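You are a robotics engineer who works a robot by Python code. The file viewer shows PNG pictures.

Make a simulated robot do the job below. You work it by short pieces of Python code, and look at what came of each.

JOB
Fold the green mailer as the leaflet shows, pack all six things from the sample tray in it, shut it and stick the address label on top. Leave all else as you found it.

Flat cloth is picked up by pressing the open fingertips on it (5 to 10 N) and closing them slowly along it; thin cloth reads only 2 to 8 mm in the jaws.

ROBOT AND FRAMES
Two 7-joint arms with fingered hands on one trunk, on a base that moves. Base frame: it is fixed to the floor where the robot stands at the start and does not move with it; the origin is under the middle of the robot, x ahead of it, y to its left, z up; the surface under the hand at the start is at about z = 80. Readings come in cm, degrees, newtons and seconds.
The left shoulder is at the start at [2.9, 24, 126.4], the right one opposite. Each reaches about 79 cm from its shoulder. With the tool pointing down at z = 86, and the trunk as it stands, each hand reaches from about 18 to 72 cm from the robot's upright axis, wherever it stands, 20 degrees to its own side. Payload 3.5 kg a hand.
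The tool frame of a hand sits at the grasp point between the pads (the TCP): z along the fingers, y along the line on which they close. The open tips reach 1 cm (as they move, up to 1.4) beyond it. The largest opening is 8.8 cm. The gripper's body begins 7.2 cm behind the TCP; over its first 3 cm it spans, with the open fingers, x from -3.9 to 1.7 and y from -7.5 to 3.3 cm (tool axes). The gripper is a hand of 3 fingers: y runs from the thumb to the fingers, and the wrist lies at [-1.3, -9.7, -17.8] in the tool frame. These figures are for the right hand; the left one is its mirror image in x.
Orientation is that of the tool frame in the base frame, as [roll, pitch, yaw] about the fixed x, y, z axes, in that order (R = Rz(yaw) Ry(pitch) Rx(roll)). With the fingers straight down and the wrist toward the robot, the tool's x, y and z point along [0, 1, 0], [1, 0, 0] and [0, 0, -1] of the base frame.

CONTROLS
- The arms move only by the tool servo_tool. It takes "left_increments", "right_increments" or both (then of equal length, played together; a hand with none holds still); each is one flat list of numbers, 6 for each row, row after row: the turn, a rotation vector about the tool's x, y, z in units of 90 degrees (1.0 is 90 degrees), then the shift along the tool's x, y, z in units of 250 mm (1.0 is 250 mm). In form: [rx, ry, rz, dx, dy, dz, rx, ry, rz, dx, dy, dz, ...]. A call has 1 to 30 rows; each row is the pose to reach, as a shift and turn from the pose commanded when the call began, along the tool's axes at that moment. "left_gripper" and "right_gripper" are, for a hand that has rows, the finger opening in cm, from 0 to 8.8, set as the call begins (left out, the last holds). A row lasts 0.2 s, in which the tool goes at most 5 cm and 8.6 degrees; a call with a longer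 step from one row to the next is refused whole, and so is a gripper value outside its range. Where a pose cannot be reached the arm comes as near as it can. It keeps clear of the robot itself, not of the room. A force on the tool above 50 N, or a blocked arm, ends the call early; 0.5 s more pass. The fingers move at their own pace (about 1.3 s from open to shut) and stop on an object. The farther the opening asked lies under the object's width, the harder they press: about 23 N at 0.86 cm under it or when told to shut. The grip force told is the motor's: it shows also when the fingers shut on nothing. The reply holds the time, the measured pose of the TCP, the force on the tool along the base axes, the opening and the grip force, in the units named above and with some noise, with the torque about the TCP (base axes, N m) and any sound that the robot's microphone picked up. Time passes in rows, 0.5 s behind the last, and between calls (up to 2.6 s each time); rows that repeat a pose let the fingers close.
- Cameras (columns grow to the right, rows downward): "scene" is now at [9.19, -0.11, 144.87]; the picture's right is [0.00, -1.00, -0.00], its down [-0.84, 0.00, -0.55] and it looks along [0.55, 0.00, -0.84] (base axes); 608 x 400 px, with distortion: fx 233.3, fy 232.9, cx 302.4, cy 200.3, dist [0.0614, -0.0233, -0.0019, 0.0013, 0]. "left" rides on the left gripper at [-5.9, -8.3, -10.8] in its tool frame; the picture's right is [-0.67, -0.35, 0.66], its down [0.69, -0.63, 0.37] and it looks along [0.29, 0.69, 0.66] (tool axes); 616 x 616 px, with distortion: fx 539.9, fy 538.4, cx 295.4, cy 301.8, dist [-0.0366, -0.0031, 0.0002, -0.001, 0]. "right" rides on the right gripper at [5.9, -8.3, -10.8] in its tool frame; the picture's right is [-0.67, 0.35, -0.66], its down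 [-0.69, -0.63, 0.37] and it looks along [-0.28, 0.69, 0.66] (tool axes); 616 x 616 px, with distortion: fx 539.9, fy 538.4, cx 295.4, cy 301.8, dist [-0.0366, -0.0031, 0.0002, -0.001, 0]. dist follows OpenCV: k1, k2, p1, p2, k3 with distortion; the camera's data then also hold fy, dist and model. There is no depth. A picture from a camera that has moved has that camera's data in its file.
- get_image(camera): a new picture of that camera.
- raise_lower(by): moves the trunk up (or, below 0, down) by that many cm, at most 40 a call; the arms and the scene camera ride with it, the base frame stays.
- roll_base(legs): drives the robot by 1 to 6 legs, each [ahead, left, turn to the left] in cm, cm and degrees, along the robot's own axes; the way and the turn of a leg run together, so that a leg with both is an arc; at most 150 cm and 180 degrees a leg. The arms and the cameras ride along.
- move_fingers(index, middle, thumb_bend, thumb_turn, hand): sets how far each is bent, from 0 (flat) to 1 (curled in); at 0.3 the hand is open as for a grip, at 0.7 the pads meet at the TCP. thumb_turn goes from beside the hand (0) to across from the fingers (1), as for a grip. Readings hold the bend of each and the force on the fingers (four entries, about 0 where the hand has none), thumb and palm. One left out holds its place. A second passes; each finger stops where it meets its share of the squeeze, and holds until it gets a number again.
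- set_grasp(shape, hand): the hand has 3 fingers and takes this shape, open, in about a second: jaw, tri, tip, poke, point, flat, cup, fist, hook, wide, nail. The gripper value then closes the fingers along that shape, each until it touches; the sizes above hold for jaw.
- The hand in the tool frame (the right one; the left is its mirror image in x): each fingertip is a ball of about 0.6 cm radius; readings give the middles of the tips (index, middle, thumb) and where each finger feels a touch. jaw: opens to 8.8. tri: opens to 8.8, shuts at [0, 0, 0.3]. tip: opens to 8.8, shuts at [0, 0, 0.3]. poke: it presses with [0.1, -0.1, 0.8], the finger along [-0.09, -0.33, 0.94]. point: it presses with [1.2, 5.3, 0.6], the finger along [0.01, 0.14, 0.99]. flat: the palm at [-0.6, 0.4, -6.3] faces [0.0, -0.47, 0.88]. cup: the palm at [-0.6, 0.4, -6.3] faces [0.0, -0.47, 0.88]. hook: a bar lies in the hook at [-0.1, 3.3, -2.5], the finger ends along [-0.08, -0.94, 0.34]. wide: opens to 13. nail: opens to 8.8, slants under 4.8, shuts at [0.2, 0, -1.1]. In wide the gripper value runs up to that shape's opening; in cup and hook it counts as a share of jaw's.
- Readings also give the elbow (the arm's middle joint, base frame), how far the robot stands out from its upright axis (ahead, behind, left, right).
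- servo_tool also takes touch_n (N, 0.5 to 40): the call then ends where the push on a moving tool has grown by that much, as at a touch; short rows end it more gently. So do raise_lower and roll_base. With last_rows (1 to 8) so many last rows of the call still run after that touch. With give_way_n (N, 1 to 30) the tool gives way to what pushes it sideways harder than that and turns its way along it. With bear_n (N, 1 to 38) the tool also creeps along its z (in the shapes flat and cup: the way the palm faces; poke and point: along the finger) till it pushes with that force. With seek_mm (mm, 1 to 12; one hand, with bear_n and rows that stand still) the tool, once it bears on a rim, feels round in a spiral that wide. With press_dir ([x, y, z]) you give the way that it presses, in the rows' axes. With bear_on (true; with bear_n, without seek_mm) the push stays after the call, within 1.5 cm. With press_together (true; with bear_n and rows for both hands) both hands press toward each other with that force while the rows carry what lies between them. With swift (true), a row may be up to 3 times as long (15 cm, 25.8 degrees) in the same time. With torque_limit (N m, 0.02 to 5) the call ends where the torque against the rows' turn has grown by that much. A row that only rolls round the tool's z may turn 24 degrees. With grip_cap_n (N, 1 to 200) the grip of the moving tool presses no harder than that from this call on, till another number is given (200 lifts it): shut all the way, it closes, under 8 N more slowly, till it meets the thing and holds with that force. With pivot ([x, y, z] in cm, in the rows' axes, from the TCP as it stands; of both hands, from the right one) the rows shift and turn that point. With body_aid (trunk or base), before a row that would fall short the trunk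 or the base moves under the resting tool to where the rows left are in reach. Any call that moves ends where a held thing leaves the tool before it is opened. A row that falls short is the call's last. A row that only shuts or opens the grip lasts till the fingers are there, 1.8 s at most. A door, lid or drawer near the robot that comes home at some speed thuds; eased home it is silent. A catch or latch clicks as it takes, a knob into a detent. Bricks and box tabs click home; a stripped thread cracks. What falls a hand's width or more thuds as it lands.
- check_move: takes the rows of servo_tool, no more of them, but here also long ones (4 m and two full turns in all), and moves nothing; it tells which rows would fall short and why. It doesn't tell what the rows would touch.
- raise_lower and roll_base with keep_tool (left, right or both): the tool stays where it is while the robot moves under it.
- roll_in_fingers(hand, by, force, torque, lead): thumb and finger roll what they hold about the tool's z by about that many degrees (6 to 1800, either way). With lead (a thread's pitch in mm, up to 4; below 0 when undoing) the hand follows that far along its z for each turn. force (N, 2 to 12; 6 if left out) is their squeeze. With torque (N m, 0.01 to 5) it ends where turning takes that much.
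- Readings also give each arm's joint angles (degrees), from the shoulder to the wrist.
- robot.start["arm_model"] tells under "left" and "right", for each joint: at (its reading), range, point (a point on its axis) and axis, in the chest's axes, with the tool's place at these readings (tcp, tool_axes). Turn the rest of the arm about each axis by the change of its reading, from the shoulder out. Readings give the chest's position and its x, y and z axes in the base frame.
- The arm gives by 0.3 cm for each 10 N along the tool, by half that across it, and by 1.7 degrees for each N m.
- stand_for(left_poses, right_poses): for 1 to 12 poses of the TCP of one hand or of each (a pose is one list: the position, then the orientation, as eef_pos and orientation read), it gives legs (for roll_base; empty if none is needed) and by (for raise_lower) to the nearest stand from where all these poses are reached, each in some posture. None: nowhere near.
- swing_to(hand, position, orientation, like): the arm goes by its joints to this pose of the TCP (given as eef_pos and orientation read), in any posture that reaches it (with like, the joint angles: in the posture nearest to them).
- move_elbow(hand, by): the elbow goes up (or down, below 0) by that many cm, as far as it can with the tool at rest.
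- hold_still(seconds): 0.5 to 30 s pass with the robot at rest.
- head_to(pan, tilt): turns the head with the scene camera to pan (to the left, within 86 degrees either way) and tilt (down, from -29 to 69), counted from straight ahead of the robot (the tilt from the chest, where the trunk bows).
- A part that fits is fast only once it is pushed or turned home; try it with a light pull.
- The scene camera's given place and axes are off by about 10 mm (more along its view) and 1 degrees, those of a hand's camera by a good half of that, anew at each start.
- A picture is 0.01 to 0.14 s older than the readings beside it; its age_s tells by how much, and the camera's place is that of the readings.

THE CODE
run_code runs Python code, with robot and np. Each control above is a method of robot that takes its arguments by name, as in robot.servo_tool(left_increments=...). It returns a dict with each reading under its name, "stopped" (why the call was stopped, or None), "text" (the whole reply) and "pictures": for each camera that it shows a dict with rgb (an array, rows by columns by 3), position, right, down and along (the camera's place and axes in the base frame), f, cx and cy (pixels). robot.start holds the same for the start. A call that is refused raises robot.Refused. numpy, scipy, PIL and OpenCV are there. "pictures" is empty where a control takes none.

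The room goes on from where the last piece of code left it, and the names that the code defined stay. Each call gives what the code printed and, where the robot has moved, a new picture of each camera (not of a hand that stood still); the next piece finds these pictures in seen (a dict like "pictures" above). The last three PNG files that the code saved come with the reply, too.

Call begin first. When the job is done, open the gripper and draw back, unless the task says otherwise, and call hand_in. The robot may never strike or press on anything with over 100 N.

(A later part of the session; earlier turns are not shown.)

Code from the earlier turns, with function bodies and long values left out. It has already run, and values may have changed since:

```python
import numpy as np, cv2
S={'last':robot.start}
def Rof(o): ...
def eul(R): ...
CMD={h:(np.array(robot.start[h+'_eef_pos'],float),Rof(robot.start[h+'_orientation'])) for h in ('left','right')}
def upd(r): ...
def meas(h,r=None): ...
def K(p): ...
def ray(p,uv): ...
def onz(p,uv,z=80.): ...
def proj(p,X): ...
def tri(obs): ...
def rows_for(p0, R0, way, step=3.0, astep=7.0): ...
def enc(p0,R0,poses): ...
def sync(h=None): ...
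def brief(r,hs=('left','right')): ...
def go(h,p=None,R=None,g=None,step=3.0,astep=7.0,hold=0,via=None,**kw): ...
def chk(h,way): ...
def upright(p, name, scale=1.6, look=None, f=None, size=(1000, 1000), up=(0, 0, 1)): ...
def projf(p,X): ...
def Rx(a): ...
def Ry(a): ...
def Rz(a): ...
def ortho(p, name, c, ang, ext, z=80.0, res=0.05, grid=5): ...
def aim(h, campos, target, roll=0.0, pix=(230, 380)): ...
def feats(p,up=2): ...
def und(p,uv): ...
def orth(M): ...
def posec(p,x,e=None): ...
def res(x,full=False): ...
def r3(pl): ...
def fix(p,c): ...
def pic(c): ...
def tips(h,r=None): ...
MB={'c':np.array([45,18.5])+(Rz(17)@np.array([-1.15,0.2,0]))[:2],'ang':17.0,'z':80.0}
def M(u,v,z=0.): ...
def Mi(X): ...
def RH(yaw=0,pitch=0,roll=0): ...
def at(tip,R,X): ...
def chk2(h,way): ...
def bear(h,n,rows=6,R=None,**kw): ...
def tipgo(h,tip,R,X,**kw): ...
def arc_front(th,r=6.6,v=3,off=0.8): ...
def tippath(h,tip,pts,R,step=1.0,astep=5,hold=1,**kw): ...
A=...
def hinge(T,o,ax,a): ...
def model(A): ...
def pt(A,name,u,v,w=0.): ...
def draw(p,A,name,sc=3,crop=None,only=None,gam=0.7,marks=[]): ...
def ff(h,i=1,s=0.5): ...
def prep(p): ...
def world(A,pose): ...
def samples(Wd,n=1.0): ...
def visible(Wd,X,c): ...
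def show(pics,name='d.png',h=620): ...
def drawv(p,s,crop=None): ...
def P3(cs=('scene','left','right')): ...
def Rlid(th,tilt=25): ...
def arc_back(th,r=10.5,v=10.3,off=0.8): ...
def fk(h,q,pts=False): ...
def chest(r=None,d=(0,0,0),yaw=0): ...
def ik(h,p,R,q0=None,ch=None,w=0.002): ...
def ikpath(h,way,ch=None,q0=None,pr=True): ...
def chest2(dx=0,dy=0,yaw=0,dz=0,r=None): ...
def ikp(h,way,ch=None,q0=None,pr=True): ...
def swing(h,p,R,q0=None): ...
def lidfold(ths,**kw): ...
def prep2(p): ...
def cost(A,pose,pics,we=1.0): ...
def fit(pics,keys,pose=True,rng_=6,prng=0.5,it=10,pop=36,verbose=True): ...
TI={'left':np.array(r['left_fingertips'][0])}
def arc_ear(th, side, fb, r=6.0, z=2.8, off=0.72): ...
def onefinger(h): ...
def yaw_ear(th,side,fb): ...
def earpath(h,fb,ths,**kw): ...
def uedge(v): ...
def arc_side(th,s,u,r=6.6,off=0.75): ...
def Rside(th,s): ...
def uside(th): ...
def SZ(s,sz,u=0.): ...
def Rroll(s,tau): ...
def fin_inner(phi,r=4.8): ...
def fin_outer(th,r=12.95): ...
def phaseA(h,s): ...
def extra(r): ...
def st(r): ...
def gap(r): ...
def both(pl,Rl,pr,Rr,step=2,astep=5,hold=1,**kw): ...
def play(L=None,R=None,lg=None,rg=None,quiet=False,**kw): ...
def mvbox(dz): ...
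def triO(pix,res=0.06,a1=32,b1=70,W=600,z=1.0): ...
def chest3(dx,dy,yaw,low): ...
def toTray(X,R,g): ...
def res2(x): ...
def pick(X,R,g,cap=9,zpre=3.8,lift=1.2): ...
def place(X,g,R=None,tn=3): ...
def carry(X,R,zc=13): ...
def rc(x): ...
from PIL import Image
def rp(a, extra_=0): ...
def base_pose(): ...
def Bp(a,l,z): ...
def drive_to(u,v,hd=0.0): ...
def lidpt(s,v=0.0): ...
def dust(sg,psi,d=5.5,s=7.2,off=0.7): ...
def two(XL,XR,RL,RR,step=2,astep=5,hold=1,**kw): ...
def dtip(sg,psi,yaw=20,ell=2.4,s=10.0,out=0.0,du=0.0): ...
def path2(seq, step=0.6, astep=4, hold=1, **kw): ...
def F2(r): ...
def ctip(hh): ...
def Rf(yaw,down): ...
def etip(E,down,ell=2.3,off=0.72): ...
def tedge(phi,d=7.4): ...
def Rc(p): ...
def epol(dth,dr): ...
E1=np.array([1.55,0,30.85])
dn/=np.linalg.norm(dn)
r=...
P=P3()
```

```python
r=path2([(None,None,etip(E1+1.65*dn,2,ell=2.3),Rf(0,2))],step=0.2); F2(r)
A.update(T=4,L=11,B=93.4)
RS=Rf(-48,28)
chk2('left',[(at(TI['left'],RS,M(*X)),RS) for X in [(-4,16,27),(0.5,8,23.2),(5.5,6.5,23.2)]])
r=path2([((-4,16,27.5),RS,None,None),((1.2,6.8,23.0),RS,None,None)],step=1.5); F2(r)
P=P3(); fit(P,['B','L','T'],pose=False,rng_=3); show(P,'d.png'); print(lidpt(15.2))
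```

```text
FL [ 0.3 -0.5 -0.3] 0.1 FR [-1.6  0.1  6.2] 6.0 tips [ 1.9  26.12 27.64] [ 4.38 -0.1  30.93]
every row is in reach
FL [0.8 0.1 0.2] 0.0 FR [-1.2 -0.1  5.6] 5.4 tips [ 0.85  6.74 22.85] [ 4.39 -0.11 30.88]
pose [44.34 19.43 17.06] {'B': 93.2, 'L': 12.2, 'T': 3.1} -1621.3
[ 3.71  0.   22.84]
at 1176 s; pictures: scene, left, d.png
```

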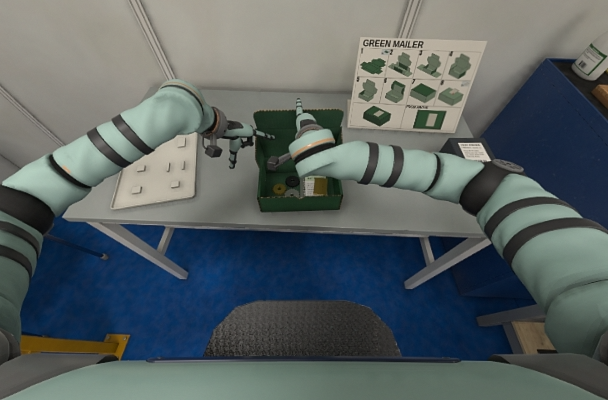

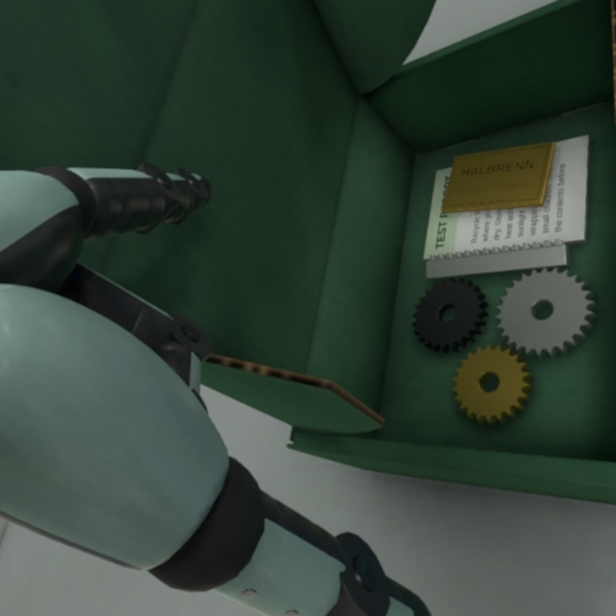

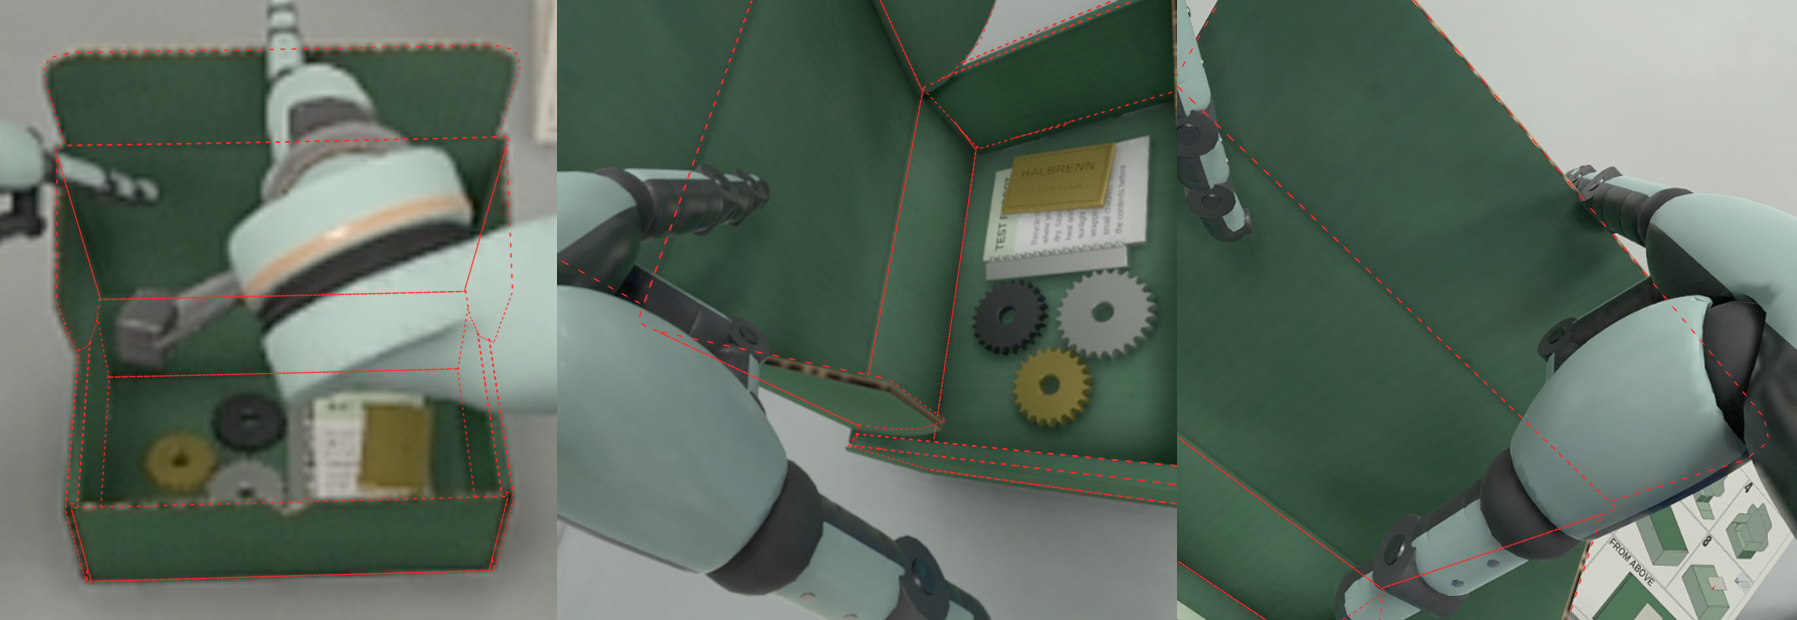

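```python
cr=ctip('right')
r=path2([((3.0,6.6,23.2),RS,None,None)],step=0.6,hold=0); F2(r)
r=path2([((4.5,6.6,23.5),RS,cr+[0,0,-0.1],None)],step=0.3); F2(r)
r=path2([((6.0,6.6,23.7),RS,cr+[0,0,-0.8],None)],step=0.3); F2(r)
P=P3(); A.update(T=32,L=3,B=92); fit(P,['B','L','T'],pose=False,rng_=8); show(P,'d.png'); print(pt(A,'T',39.8,0),lidpt(16.1),lidpt(0),ctip('right'))
```

```text
FL [ 0.6  0.5 -0.1] 0.2 FR [-0.8 -0.2  6.5] 5.6 tips [ 2.93  6.61 22.93] [ 4.41 -0.15 30.87]
FL [-2.6  0.9 -1.2] 2.4 FR [ 1.2 -0.6  4.7] 5.1 tips [ 4.16  6.56 23.12] [ 4.39  0.1  30.57]
FL [-3.7  0.4 -1.1] 3.2 FR [0.3 0.6 5.8] 6.4 tips [ 5.49  6.55 23.28] [ 4.55  0.01 30.25]
pose [44.34 19.43 17.06] {'B': 92.3, 'L': 3.0, 'T': 33.6} -1460.5
[ 1.76  0.   29.99] [ 6.4   0.   24.23] [7.88 0.   8.19] [ 4.32 -0.   29.1 ]
at 1180 s; pictures: scene, right, left, d.png
```

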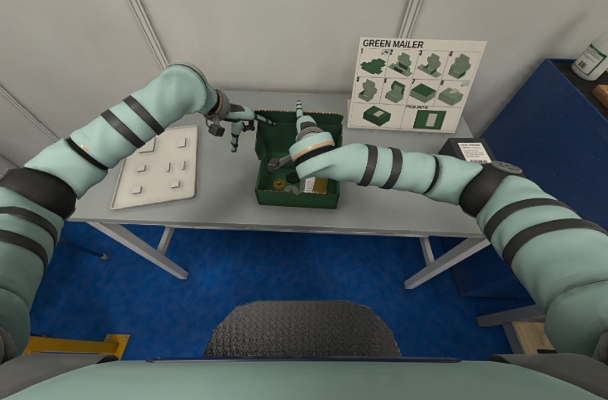

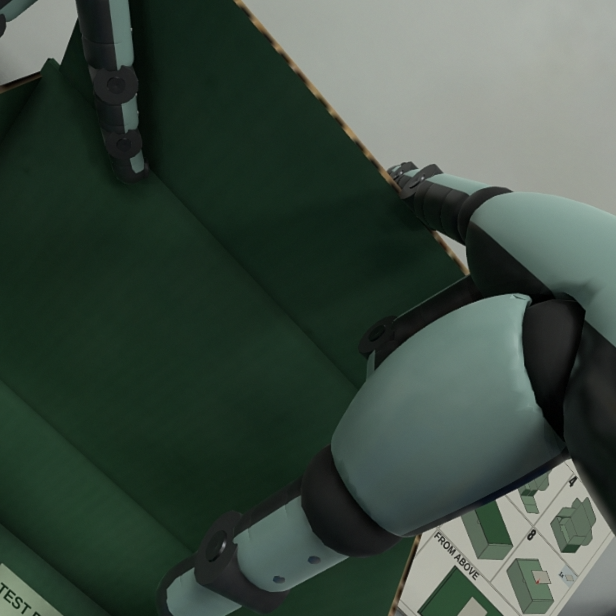

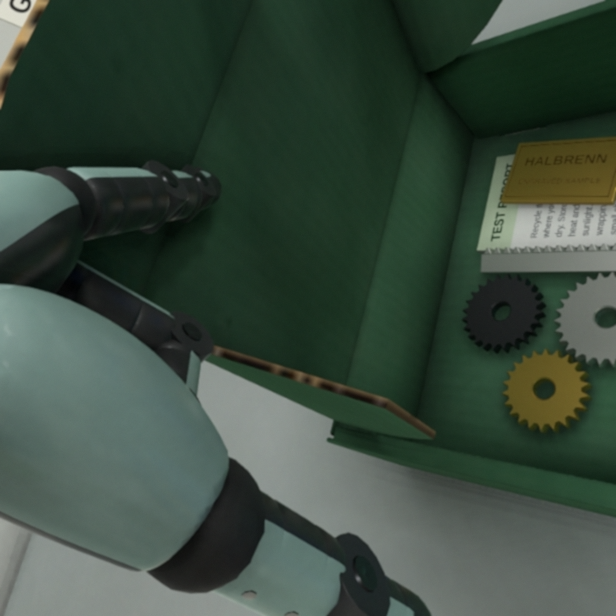

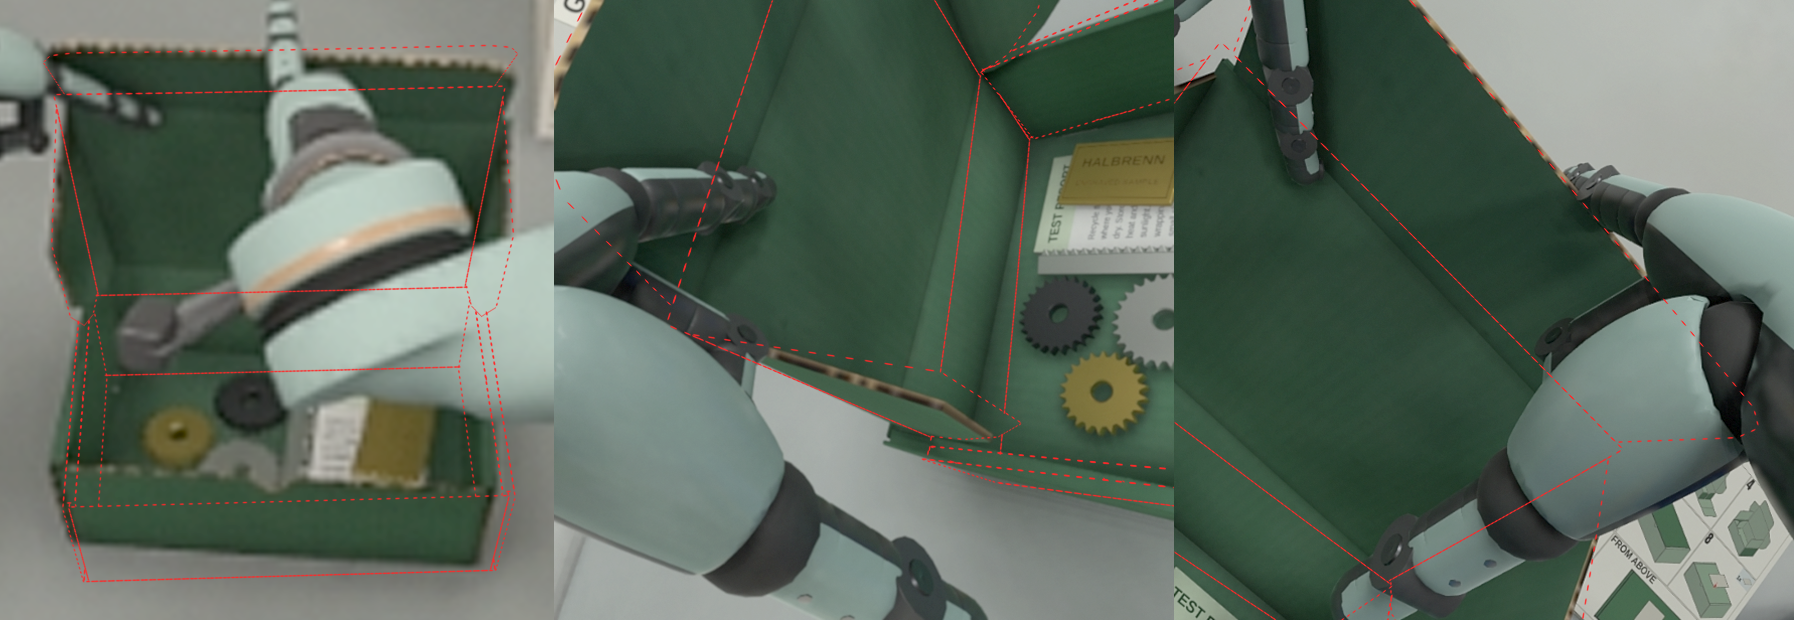

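```python
MBs=dict(c=MB['c'].copy(),ang=MB['ang'])
MB['c']=M(1.6,0.9,0)[:2]; MB['ang']-=5.5
A.update(T=18,L=10,B=93)
fit(P,['B','L','T','pitch'],pose=True,rng_=6,prng=0.8,it=14)
fit(P,['B','L','T','pitch','Dl','Dr'],pose=True,rng_=3,prng=0.3,it=12)
show(P,'d.png'); print(pt(A,'T',39.8,0),lidpt(16.1),lidpt(0),ctip('right'),Mi(tips('right')[0]),Mi(tips('left')[0]))
```

```text
pose [48.5  20.53 10.49] {'B': 98.3, 'L': 10.4, 'T': 11.0, 'pitch': -2.4} -1613.9
pose [48.9  20.62 10.77] {'B': 101.5, 'L': 6.5, 'T': 11.7, 'pitch': -2.4, 'Dl': 88.0, 'Dr': 89.3} -1620.1
[-3.29  0.   30.01] [ 0.64  0.   23.74] [6.25 0.   8.65] [-0.41  0.16 29.1 ] [-0.18  0.19 30.25] [ 0.04  6.8  23.28]
at 1180 s; pictures: d.png
```

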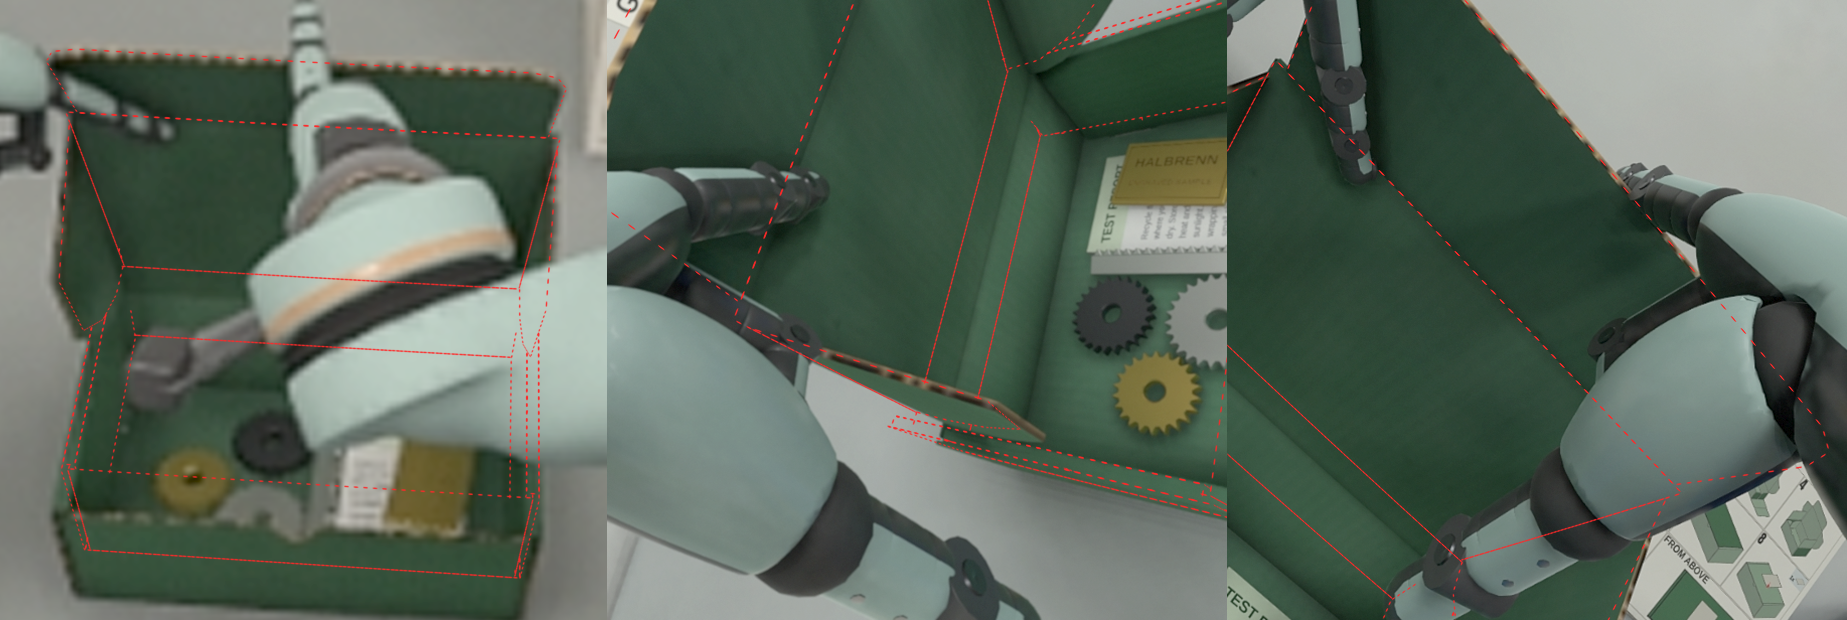

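```python
MB.update(c=MBs['c'].copy(),ang=MBs['ang']); A.update(pitch=0,B=93,L=10,T=15)
ps=P[0]
Image.fromarray(ps['rgb'][170:220,245:350]).resize((1575,750),Image.BICUBIC).save('c.png')
import copy
best=[]
for du in (0.5,1.5,2.5):
  for pc in (0,6):
    MB.update(c=MBs['c'].copy(),ang=MBs['ang']); MB['c']=M(du,0.9,0)[:2]; MB['ang']-=5.5
    A.update(pitch=pc,B=93,L=12+pc,T=15)
    fit(P,['B','L','T','pitch'],pose=True,rng_=3,prng=0.3,it=8)
    best.append((copy.deepcopy(MB),dict(A)))
```

```text
pose [45.93 20.16 11.72] {'B': 94.5, 'L': 12.1, 'T': 16.5, 'pitch': 1.5} -1600.8
pose [44.81 20.   11.27] {'B': 89.4, 'L': 20.9, 'T': 15.4, 'pitch': 4.7} -1564.0
pose [45.83 20.15 12.07] {'B': 90.6, 'L': 15.1, 'T': 15.9, 'pitch': 0.0} -1602.8
pose [45.57 20.12 11.1 ] {'B': 92.2, 'L': 15.5, 'T': 16.2, 'pitch': 2.2} -1596.8
pose [46.58 20.33 11.15] {'B': 97.2, 'L': 8.2, 'T': 15.6, 'pitch': -0.1} -1607.6
pose [46.25 20.16 11.49] {'B': 89.4, 'L': 17.8, 'T': 13.6, 'pitch': -1.1} -1598.6
at 1180 s; pictures: c.png
```

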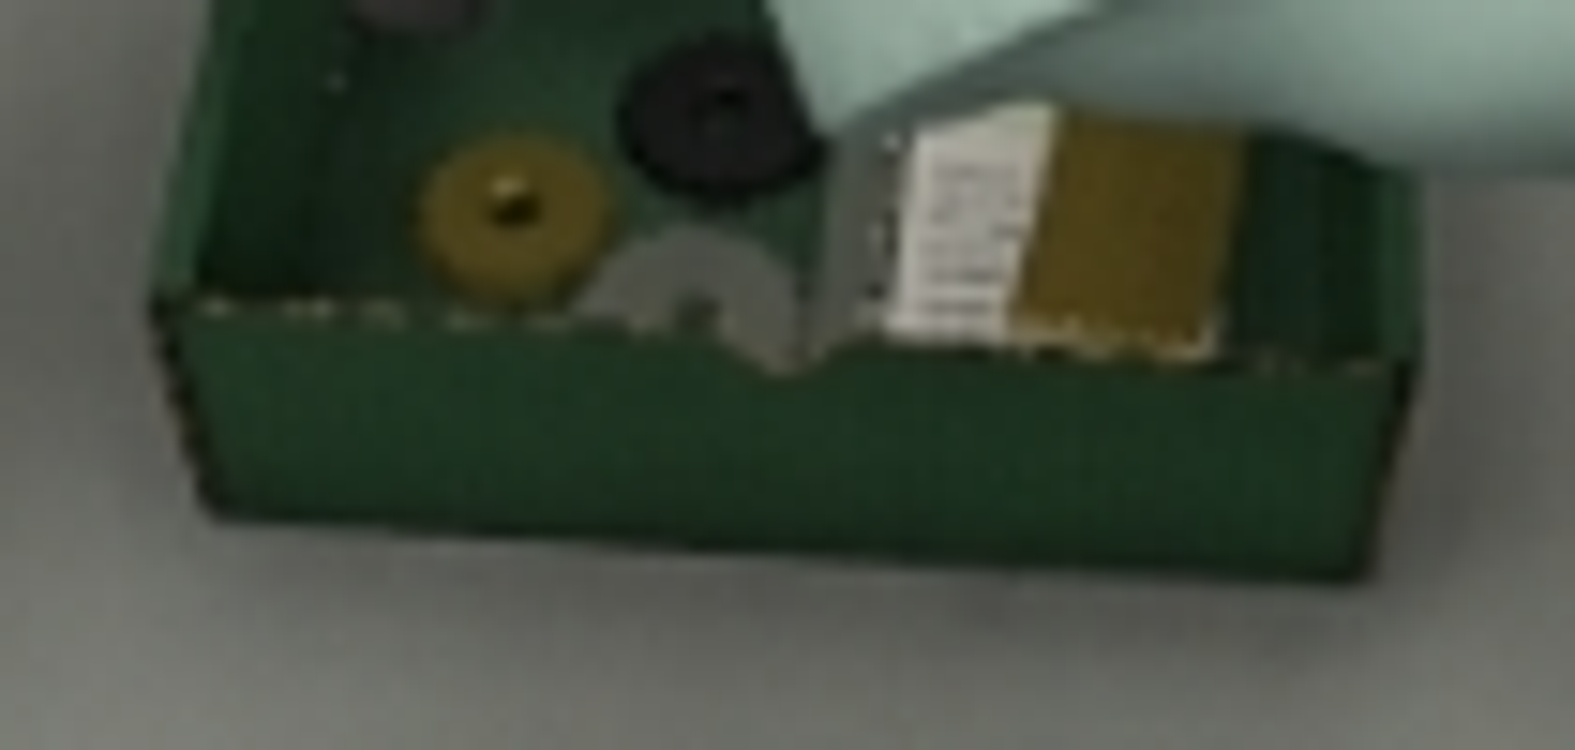

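```python
MB.update(c=np.array([45.9,20.15]),ang=11.8); A.update(pitch=0,B=93,L=13,T=16,F=90.4)
fit(P,['L','T'],pose=False,rng_=2)
Cc=lidpt(16.1); Ee=np.array(pt(A,'T',39.8,0)); cr=ctip('right'); print(Cc,Ee,cr,Mi(tips('right')[0]),Mi(tips('left')[0]))
a0=np.degrees(np.arctan2(Cc[0]-Ee[0],Ee[2]-Cc[2])); print(a0)
def Earc(a): return Cc+7.4*np.array([-np.sin(np.radians(a)),0,np.cos(np.radians(a))])
Rr0=CMD['right'][1]
r=path2([(None,None,cr+Earc(a0+9)-Ee+[0,0,0.1],Rr0),(None,None,cr+Earc(a0+18)-Ee+[0,0,0.2],Rr0)],step=0.25); F2(r)
P=P3(); A['T']+=14; fit(P,['B','L','T'],pose=True,rng_=4,prng=0.2); show(P,'d.png')
```

```text
pose [45.9  20.15 11.8 ] {'L': 12.0, 'T': 17.1} -1610.8
[ 3.61  0.   23.74] [-0.33  0.   30.01] [ 2.63  0.01 29.1 ] [ 2.86  0.04 30.25] [ 3.19  6.64 23.28]
32.13333333333334
FL [-2.9  0.2 -3.5] 4.2 FR [2.6 1.2 4.2] 4.9 tips [ 3.48  6.83 23.28] [ 1.3   0.09 28.52]
pose [47.78 19.88  9.74] {'B': 92.7, 'L': 12.9, 'T': 36.2} -1308.9
at 1183 s; pictures: scene, right, d.png
```

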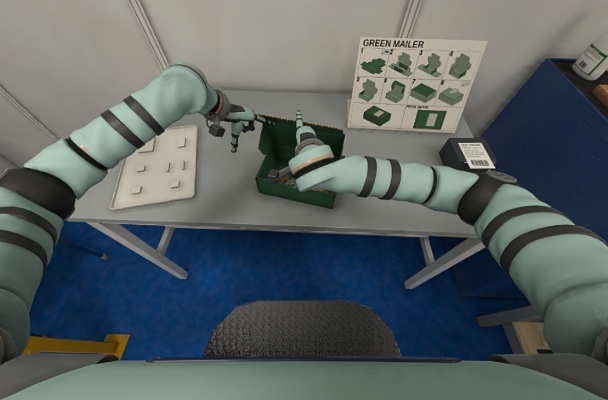

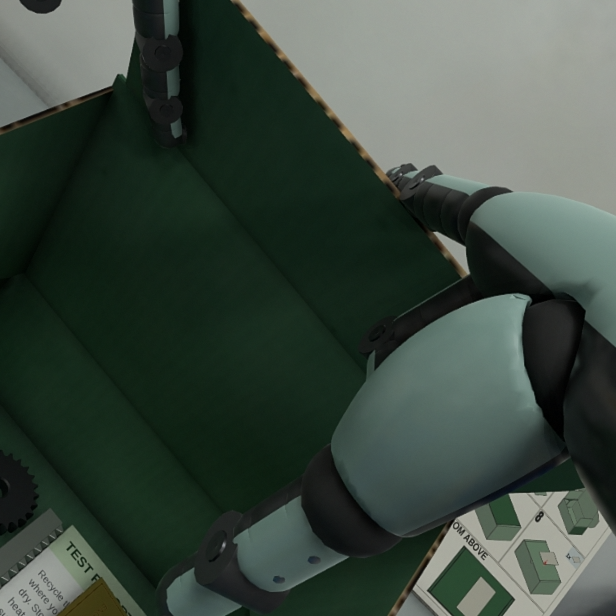

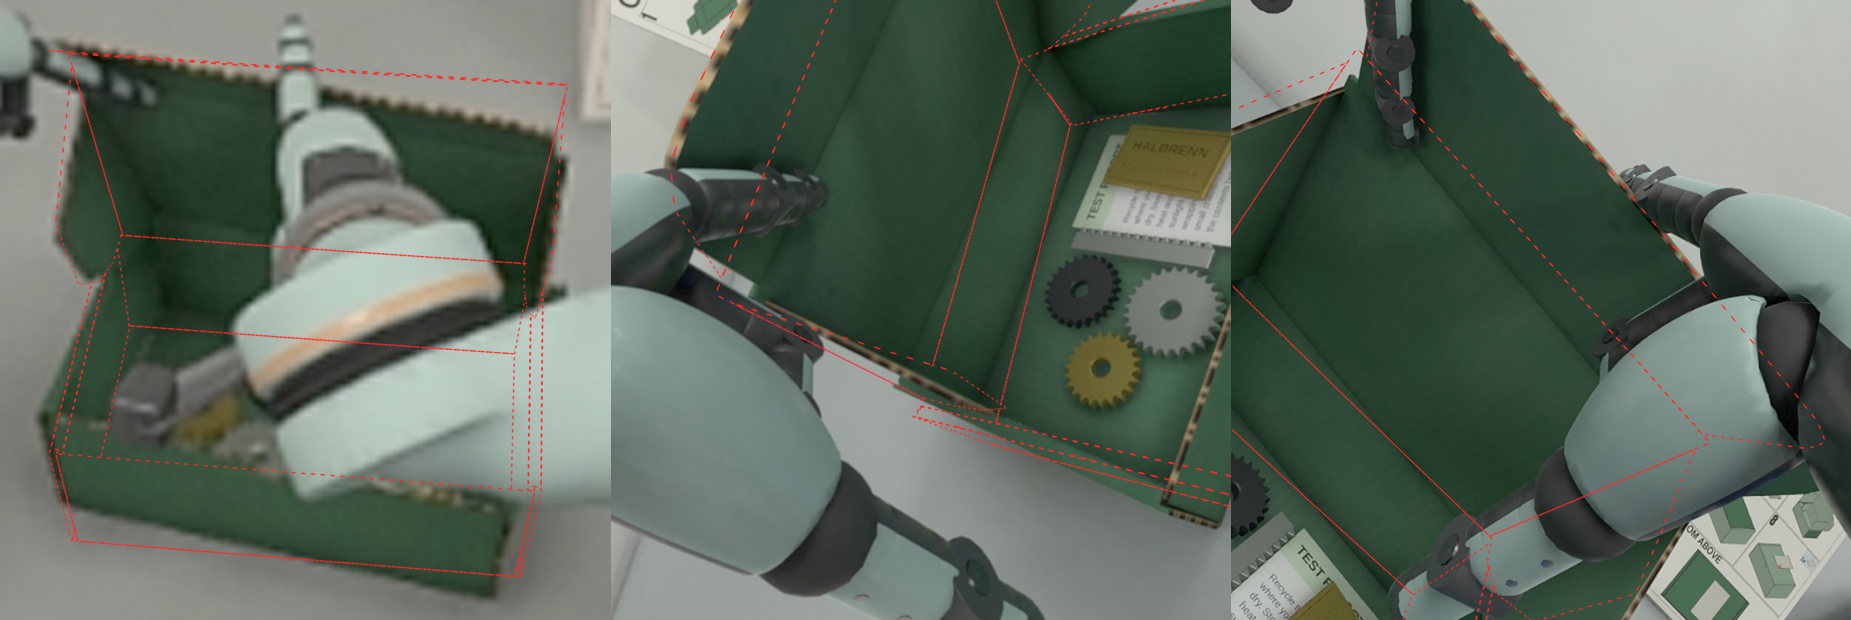

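```python
MB.update(c=np.array([45.9,20.15]),ang=11.8)
cr=ctip('right'); cl=ctip('left')
r=path2([(None,None,cr+[0.8,0,2.2],None),(cl+[-1.2,1.0,0.1],None,cr+[0.8,0,5],None),(cl+[-7,8,5],None,cr+[-3,-3,7],None)],step=0.7); F2(r)
r=path2([((-4,26,27),Rf(-70,10),(-4,-22,28),Rf(55,10))],step=2.5,astep=6); F2(r)
P=P3(); Image.fromarray(P[0]['rgb'][80:230,230:370]).resize((980,1050),Image.BICUBIC).save('c.png')
```

```text
FL [-0.8  0.4 -0.5] 0.1 FR [-0.7 -0.4  0.2] 0.0 tips [-3.31 14.8  28.49] [-1.71 -2.98 34.87]
FL [-0.1  0.6 -0.1] 0.1 FR [-0.3 -0.   0. ] 0.1 tips [-4.04 26.1  26.75] [ -4.23 -22.18  28.36]
at 1191 s; pictures: scene, right, left, c.png
```

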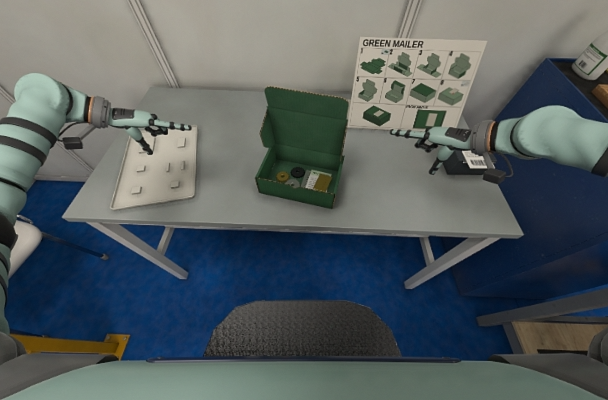

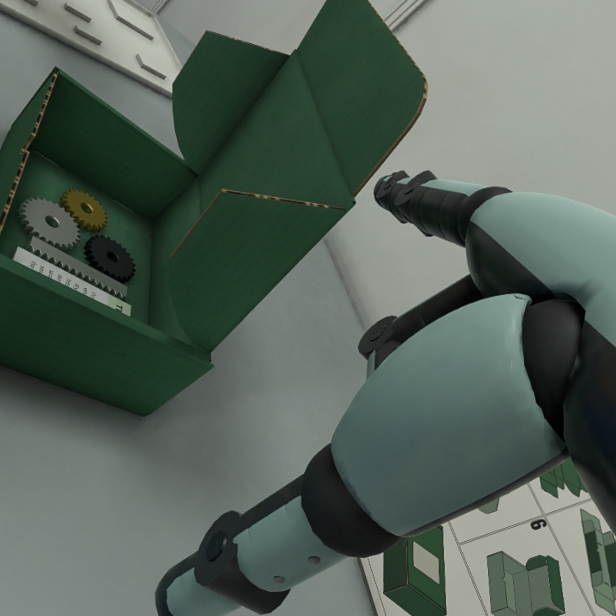

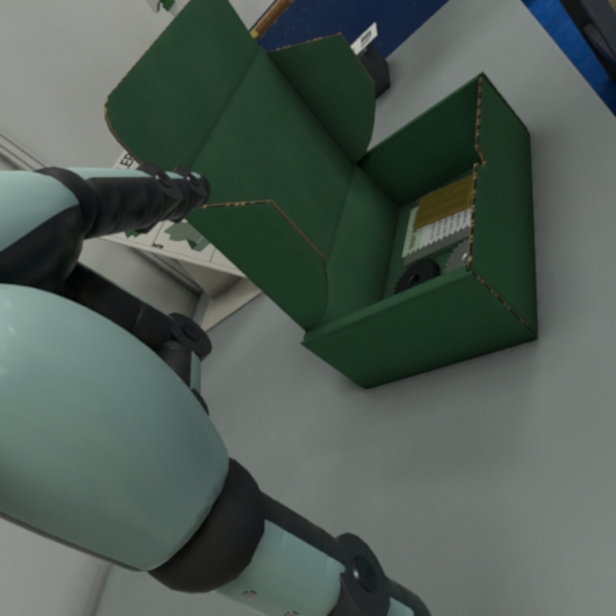

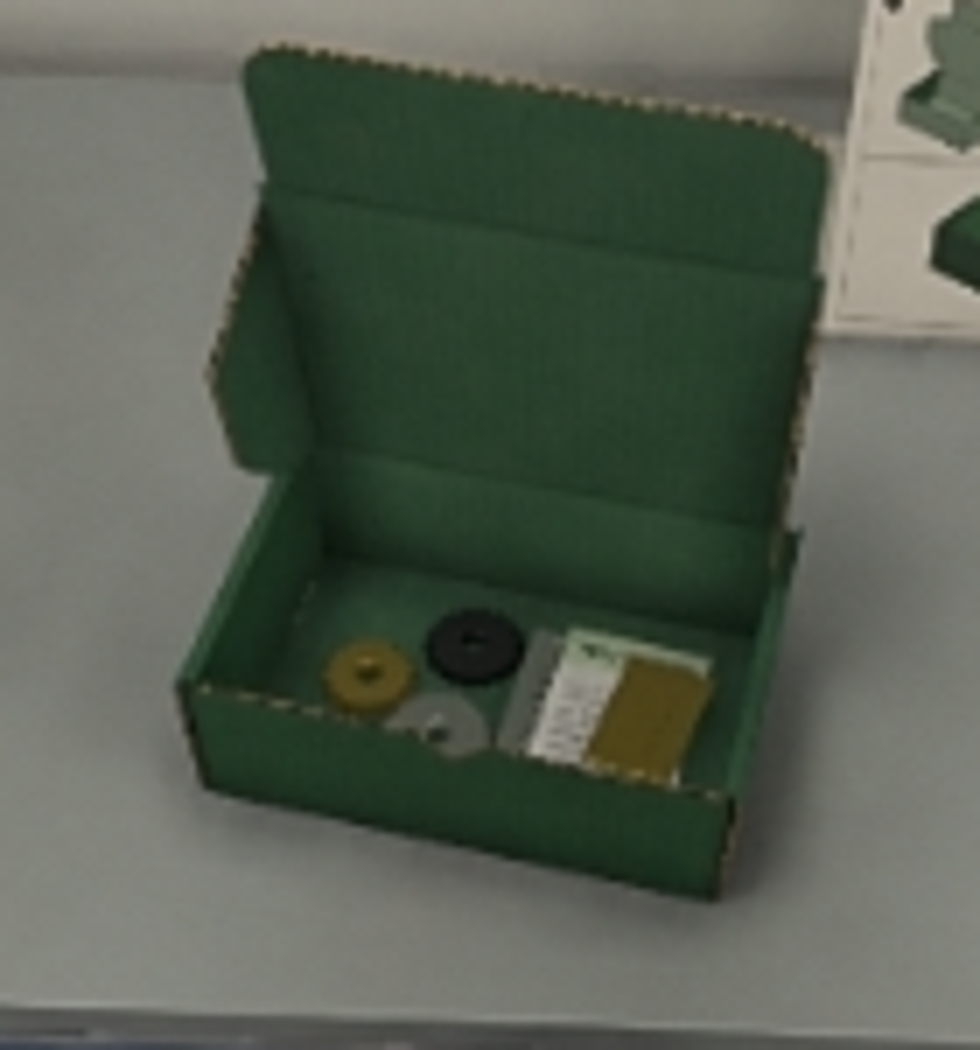

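```python
def pose_from(ps,uvL,uvR):
    a=onz(ps,uvL,80.0); b=onz(ps,uvR,80.0)
    ev=(a-b)[:2]; w=np.linalg.norm(ev); ev/=w; eu=np.array([ev[1],-ev[0]])
    MB['c']=(a+b)[:2]/2+8.3*eu; MB['ang']=float(np.degrees(np.arctan2(eu[1],eu[0]))); print('width',w,MB)
pose_from(P[0],(230+205/7-.5,80+790/7-.5),(230+722/7-.5,80+900/7-.5))
A.update(B=91,L=7,T=10,F=90,Dl=88,Dr=88,pitch=0)
fit(P,['F','B','L','T','Dl','Dr'],pose=True,rng_=5,prng=0.4,it=12)
fit(P,['F','B','L','T','Dl','Dr'],pose=True,rng_=2,prng=0.15,it=10); show(P,'d.png')
c,ang=base_pose(); print(Mi([*c,80]),ang-MB['ang'])
```

```text
width 25.50231985272608 {'c': array([48.35, 19.83]), 'ang': 0.9601563220210609, 'z': 80.0}
pose [48.08 19.81  0.69] {'F': 90.7, 'B': 91.1, 'L': 8.0, 'T': 5.2, 'Dl': 87.5, 'Dr': 88.4} -2585.6
pose [48.08 19.81  0.69] {'F': 90.7, 'B': 91.1, 'L': 8.0, 'T': 5.2, 'Dl': 87.5, 'Dr': 88.5} -2585.6
[-57.39 -15.38   0.  ] 14.505819352694507
at 1191 s; pictures: d.png
```

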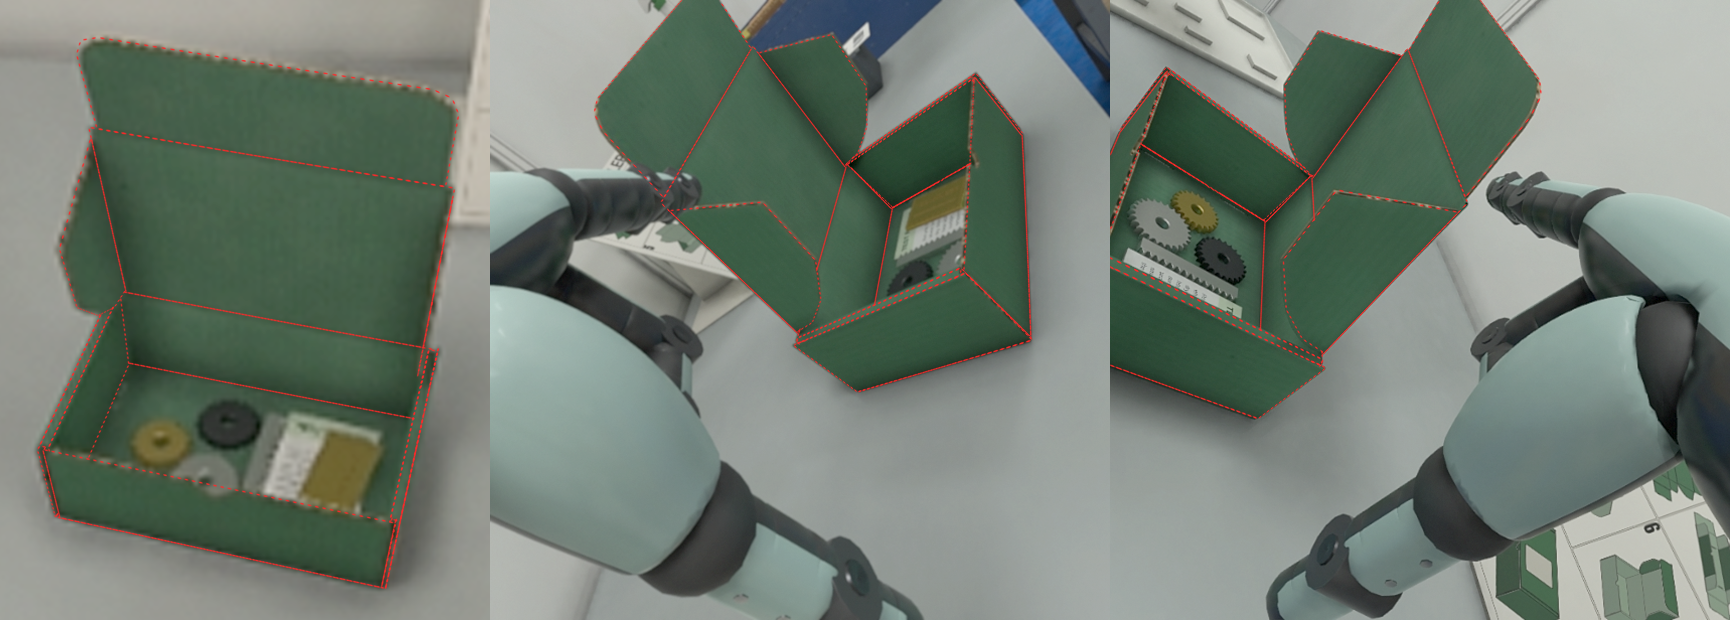

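```python
cl,cr=ctip('left'),ctip('right'); print(cl,cr)
r=path2([(cl+[-9,-1,2],None,cr+[-9,-4,2],None)],step=3)
r=drive_to(-52,0)
r=robot.raise_lower(by=6); upd(r); sync()
P=P3(); fit(P,['F','B','L','T','Dl','Dr'],pose=True,rng_=2,prng=0.4); show(P,'d.png')
Hh=lidpt(0); Cc=lidpt(16.1); tau=np.degrees(np.arctan2(Hh[0]-Cc[0],Cc[2]-Hh[2])); print(Hh,Cc,tau)
LID=dict(H=Hh,C=Cc)
def ptip(a,slope=55,ell=1.6,dl=0.0):
    # pusher tip for tuck angle a from the vertical
    ar=np.radians(a); dr=np.array([-np.sin(ar),0,np.cos(ar)]); no=np.array([np.cos(ar),0,np.sin(ar)])
    if a<=90-slope: X=etip(LID['C']+7.4*dr,slope,ell)
    else: X=LID['C']+(7.4-ell)*dr+0.72*no
    return X-dl*no
RP=Rf(0,55); RS=Rf(-35,-5)
print([ptip(a).round(2) for a in (14,35,36,60,90,114)])
chk2('right',[(at(TI['right'],RP,M(*X)),RP) for X in [ptip(14)+[0,-10,6],ptip(14)+[1,0,4],ptip(14),ptip(60),ptip(114)]])
chk2('left',[(at(TI['left'],RS,M(*X)),RS) for X in [(-8,9,24),lidpt(15)+[-0.7,0,0],lidpt(12.5)+[-0.7,0,0]]])
print(S['last']['left_joint angles'],S['last']['right_joint angles'])
```

```text
[-11.11  25.11  27.  ] [ -2.08 -22.27  28.21]
robot at [-51.3   0.8] hd -0.2 None
pose [48.08 19.77  0.53] {'F': 91.0, 'B': 91.1, 'L': 7.9, 'T': 6.1, 'Dl': 86.9, 'Dr': 88.4} -2335.2
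[8.05 0.   8.2 ] [ 5.55  0.   24.1 ] 8.924360543587449
[array([ 5.27,  0.  , 30.39]), array([ 2.82,  0.  , 29.27]), array([ 2.73,  0.  , 29.22]), array([ 0.89,  0.  , 27.63]), array([-0.25,  0.  , 24.82]), array([-0.04,  0.  , 22.4 ])]
every row is in reach
every row is in reach
[22.6, 64.0, -9.0, 84.0, 144.4, -93.9, -40.5] [6.4, 94.6, -20.3, 122.9, 127.8, -29.1, -34.5]
at 1197 s; pictures: scene, right, left, d.png
```

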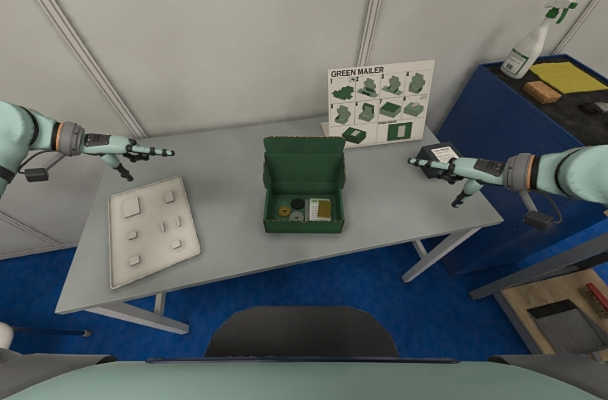

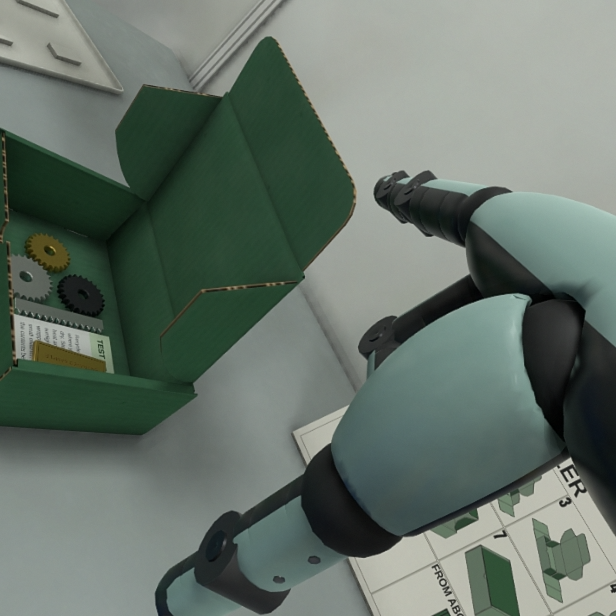

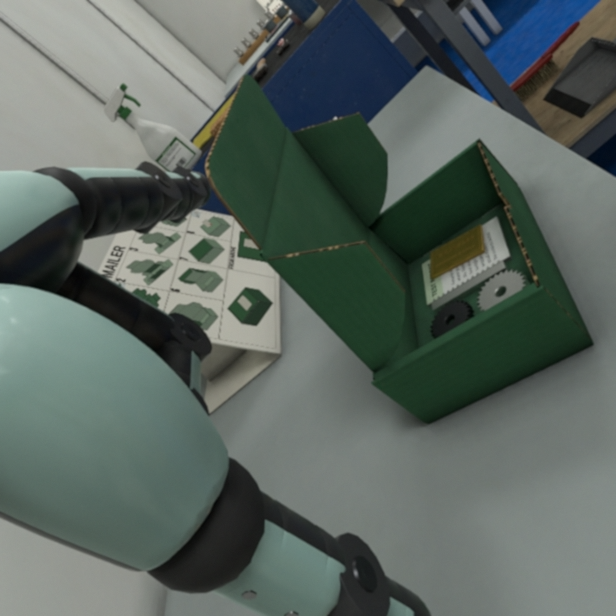

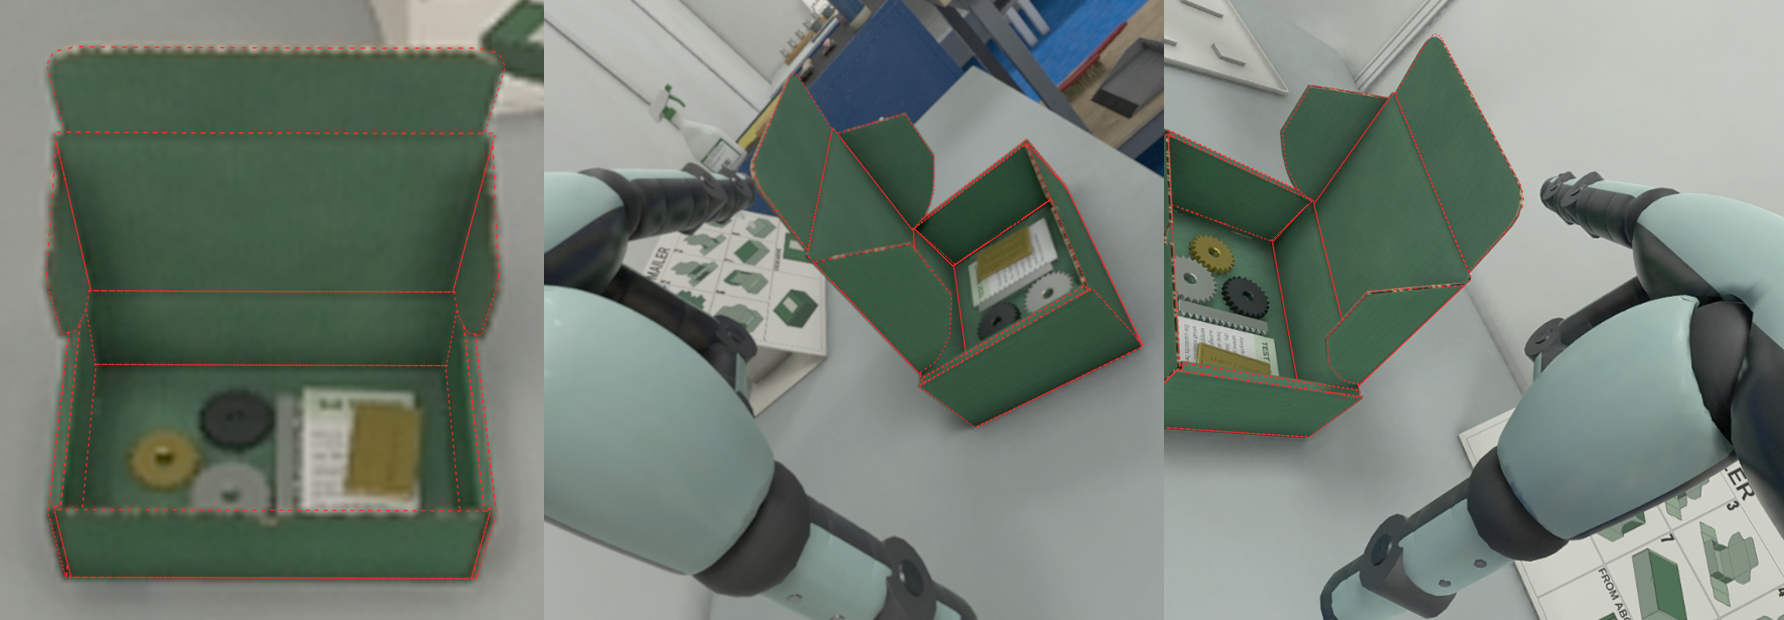

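```python
RS=Rf(-25,-3); v0=np.array([0,-0.4,0])
es=(Cc-Hh)/16.1; nin=np.array([-es[2],0,es[0]])
def stip(s,gap=0.0): return Hh+s*es+(0.72+gap)*nin+v0
r=path2([((-9,14,26),Rf(-40,0),(-4,-12,39),Rf(25,35)),(stip(15,4)+[0,2,0],RS,ptip(14)+v0+[0,0,5],RP),(stip(15,0.6),RS,ptip(15)+v0+[1.0,0,0.3],RP)],step=2,astep=6); F2(r)
print(r['left_joint angles'],r['right_joint angles'])
P=P3(); fit(P,['B','L','T'],pose=False,rng_=2); show(P,'d.png')
```

```text
FL [ 0.4 -0.5  0.2] 0.1 FR [-0.  -0.2  0.2] 0.0 tips [ 4.44 -0.55 22.61] [ 6.4  -0.29 30.7 ]
[15.8, 9.3, -30.1, 95.8, 9.7, -42.9, 29.1] [85.4, 29.8, -71.8, 76.8, 112.0, -103.2, 96.3]
pose [48.08 19.77  0.53] {'B': 91.1, 'L': 7.0, 'T': 7.8} -1434.7
at 1203 s; pictures: scene, right, left, d.png
```

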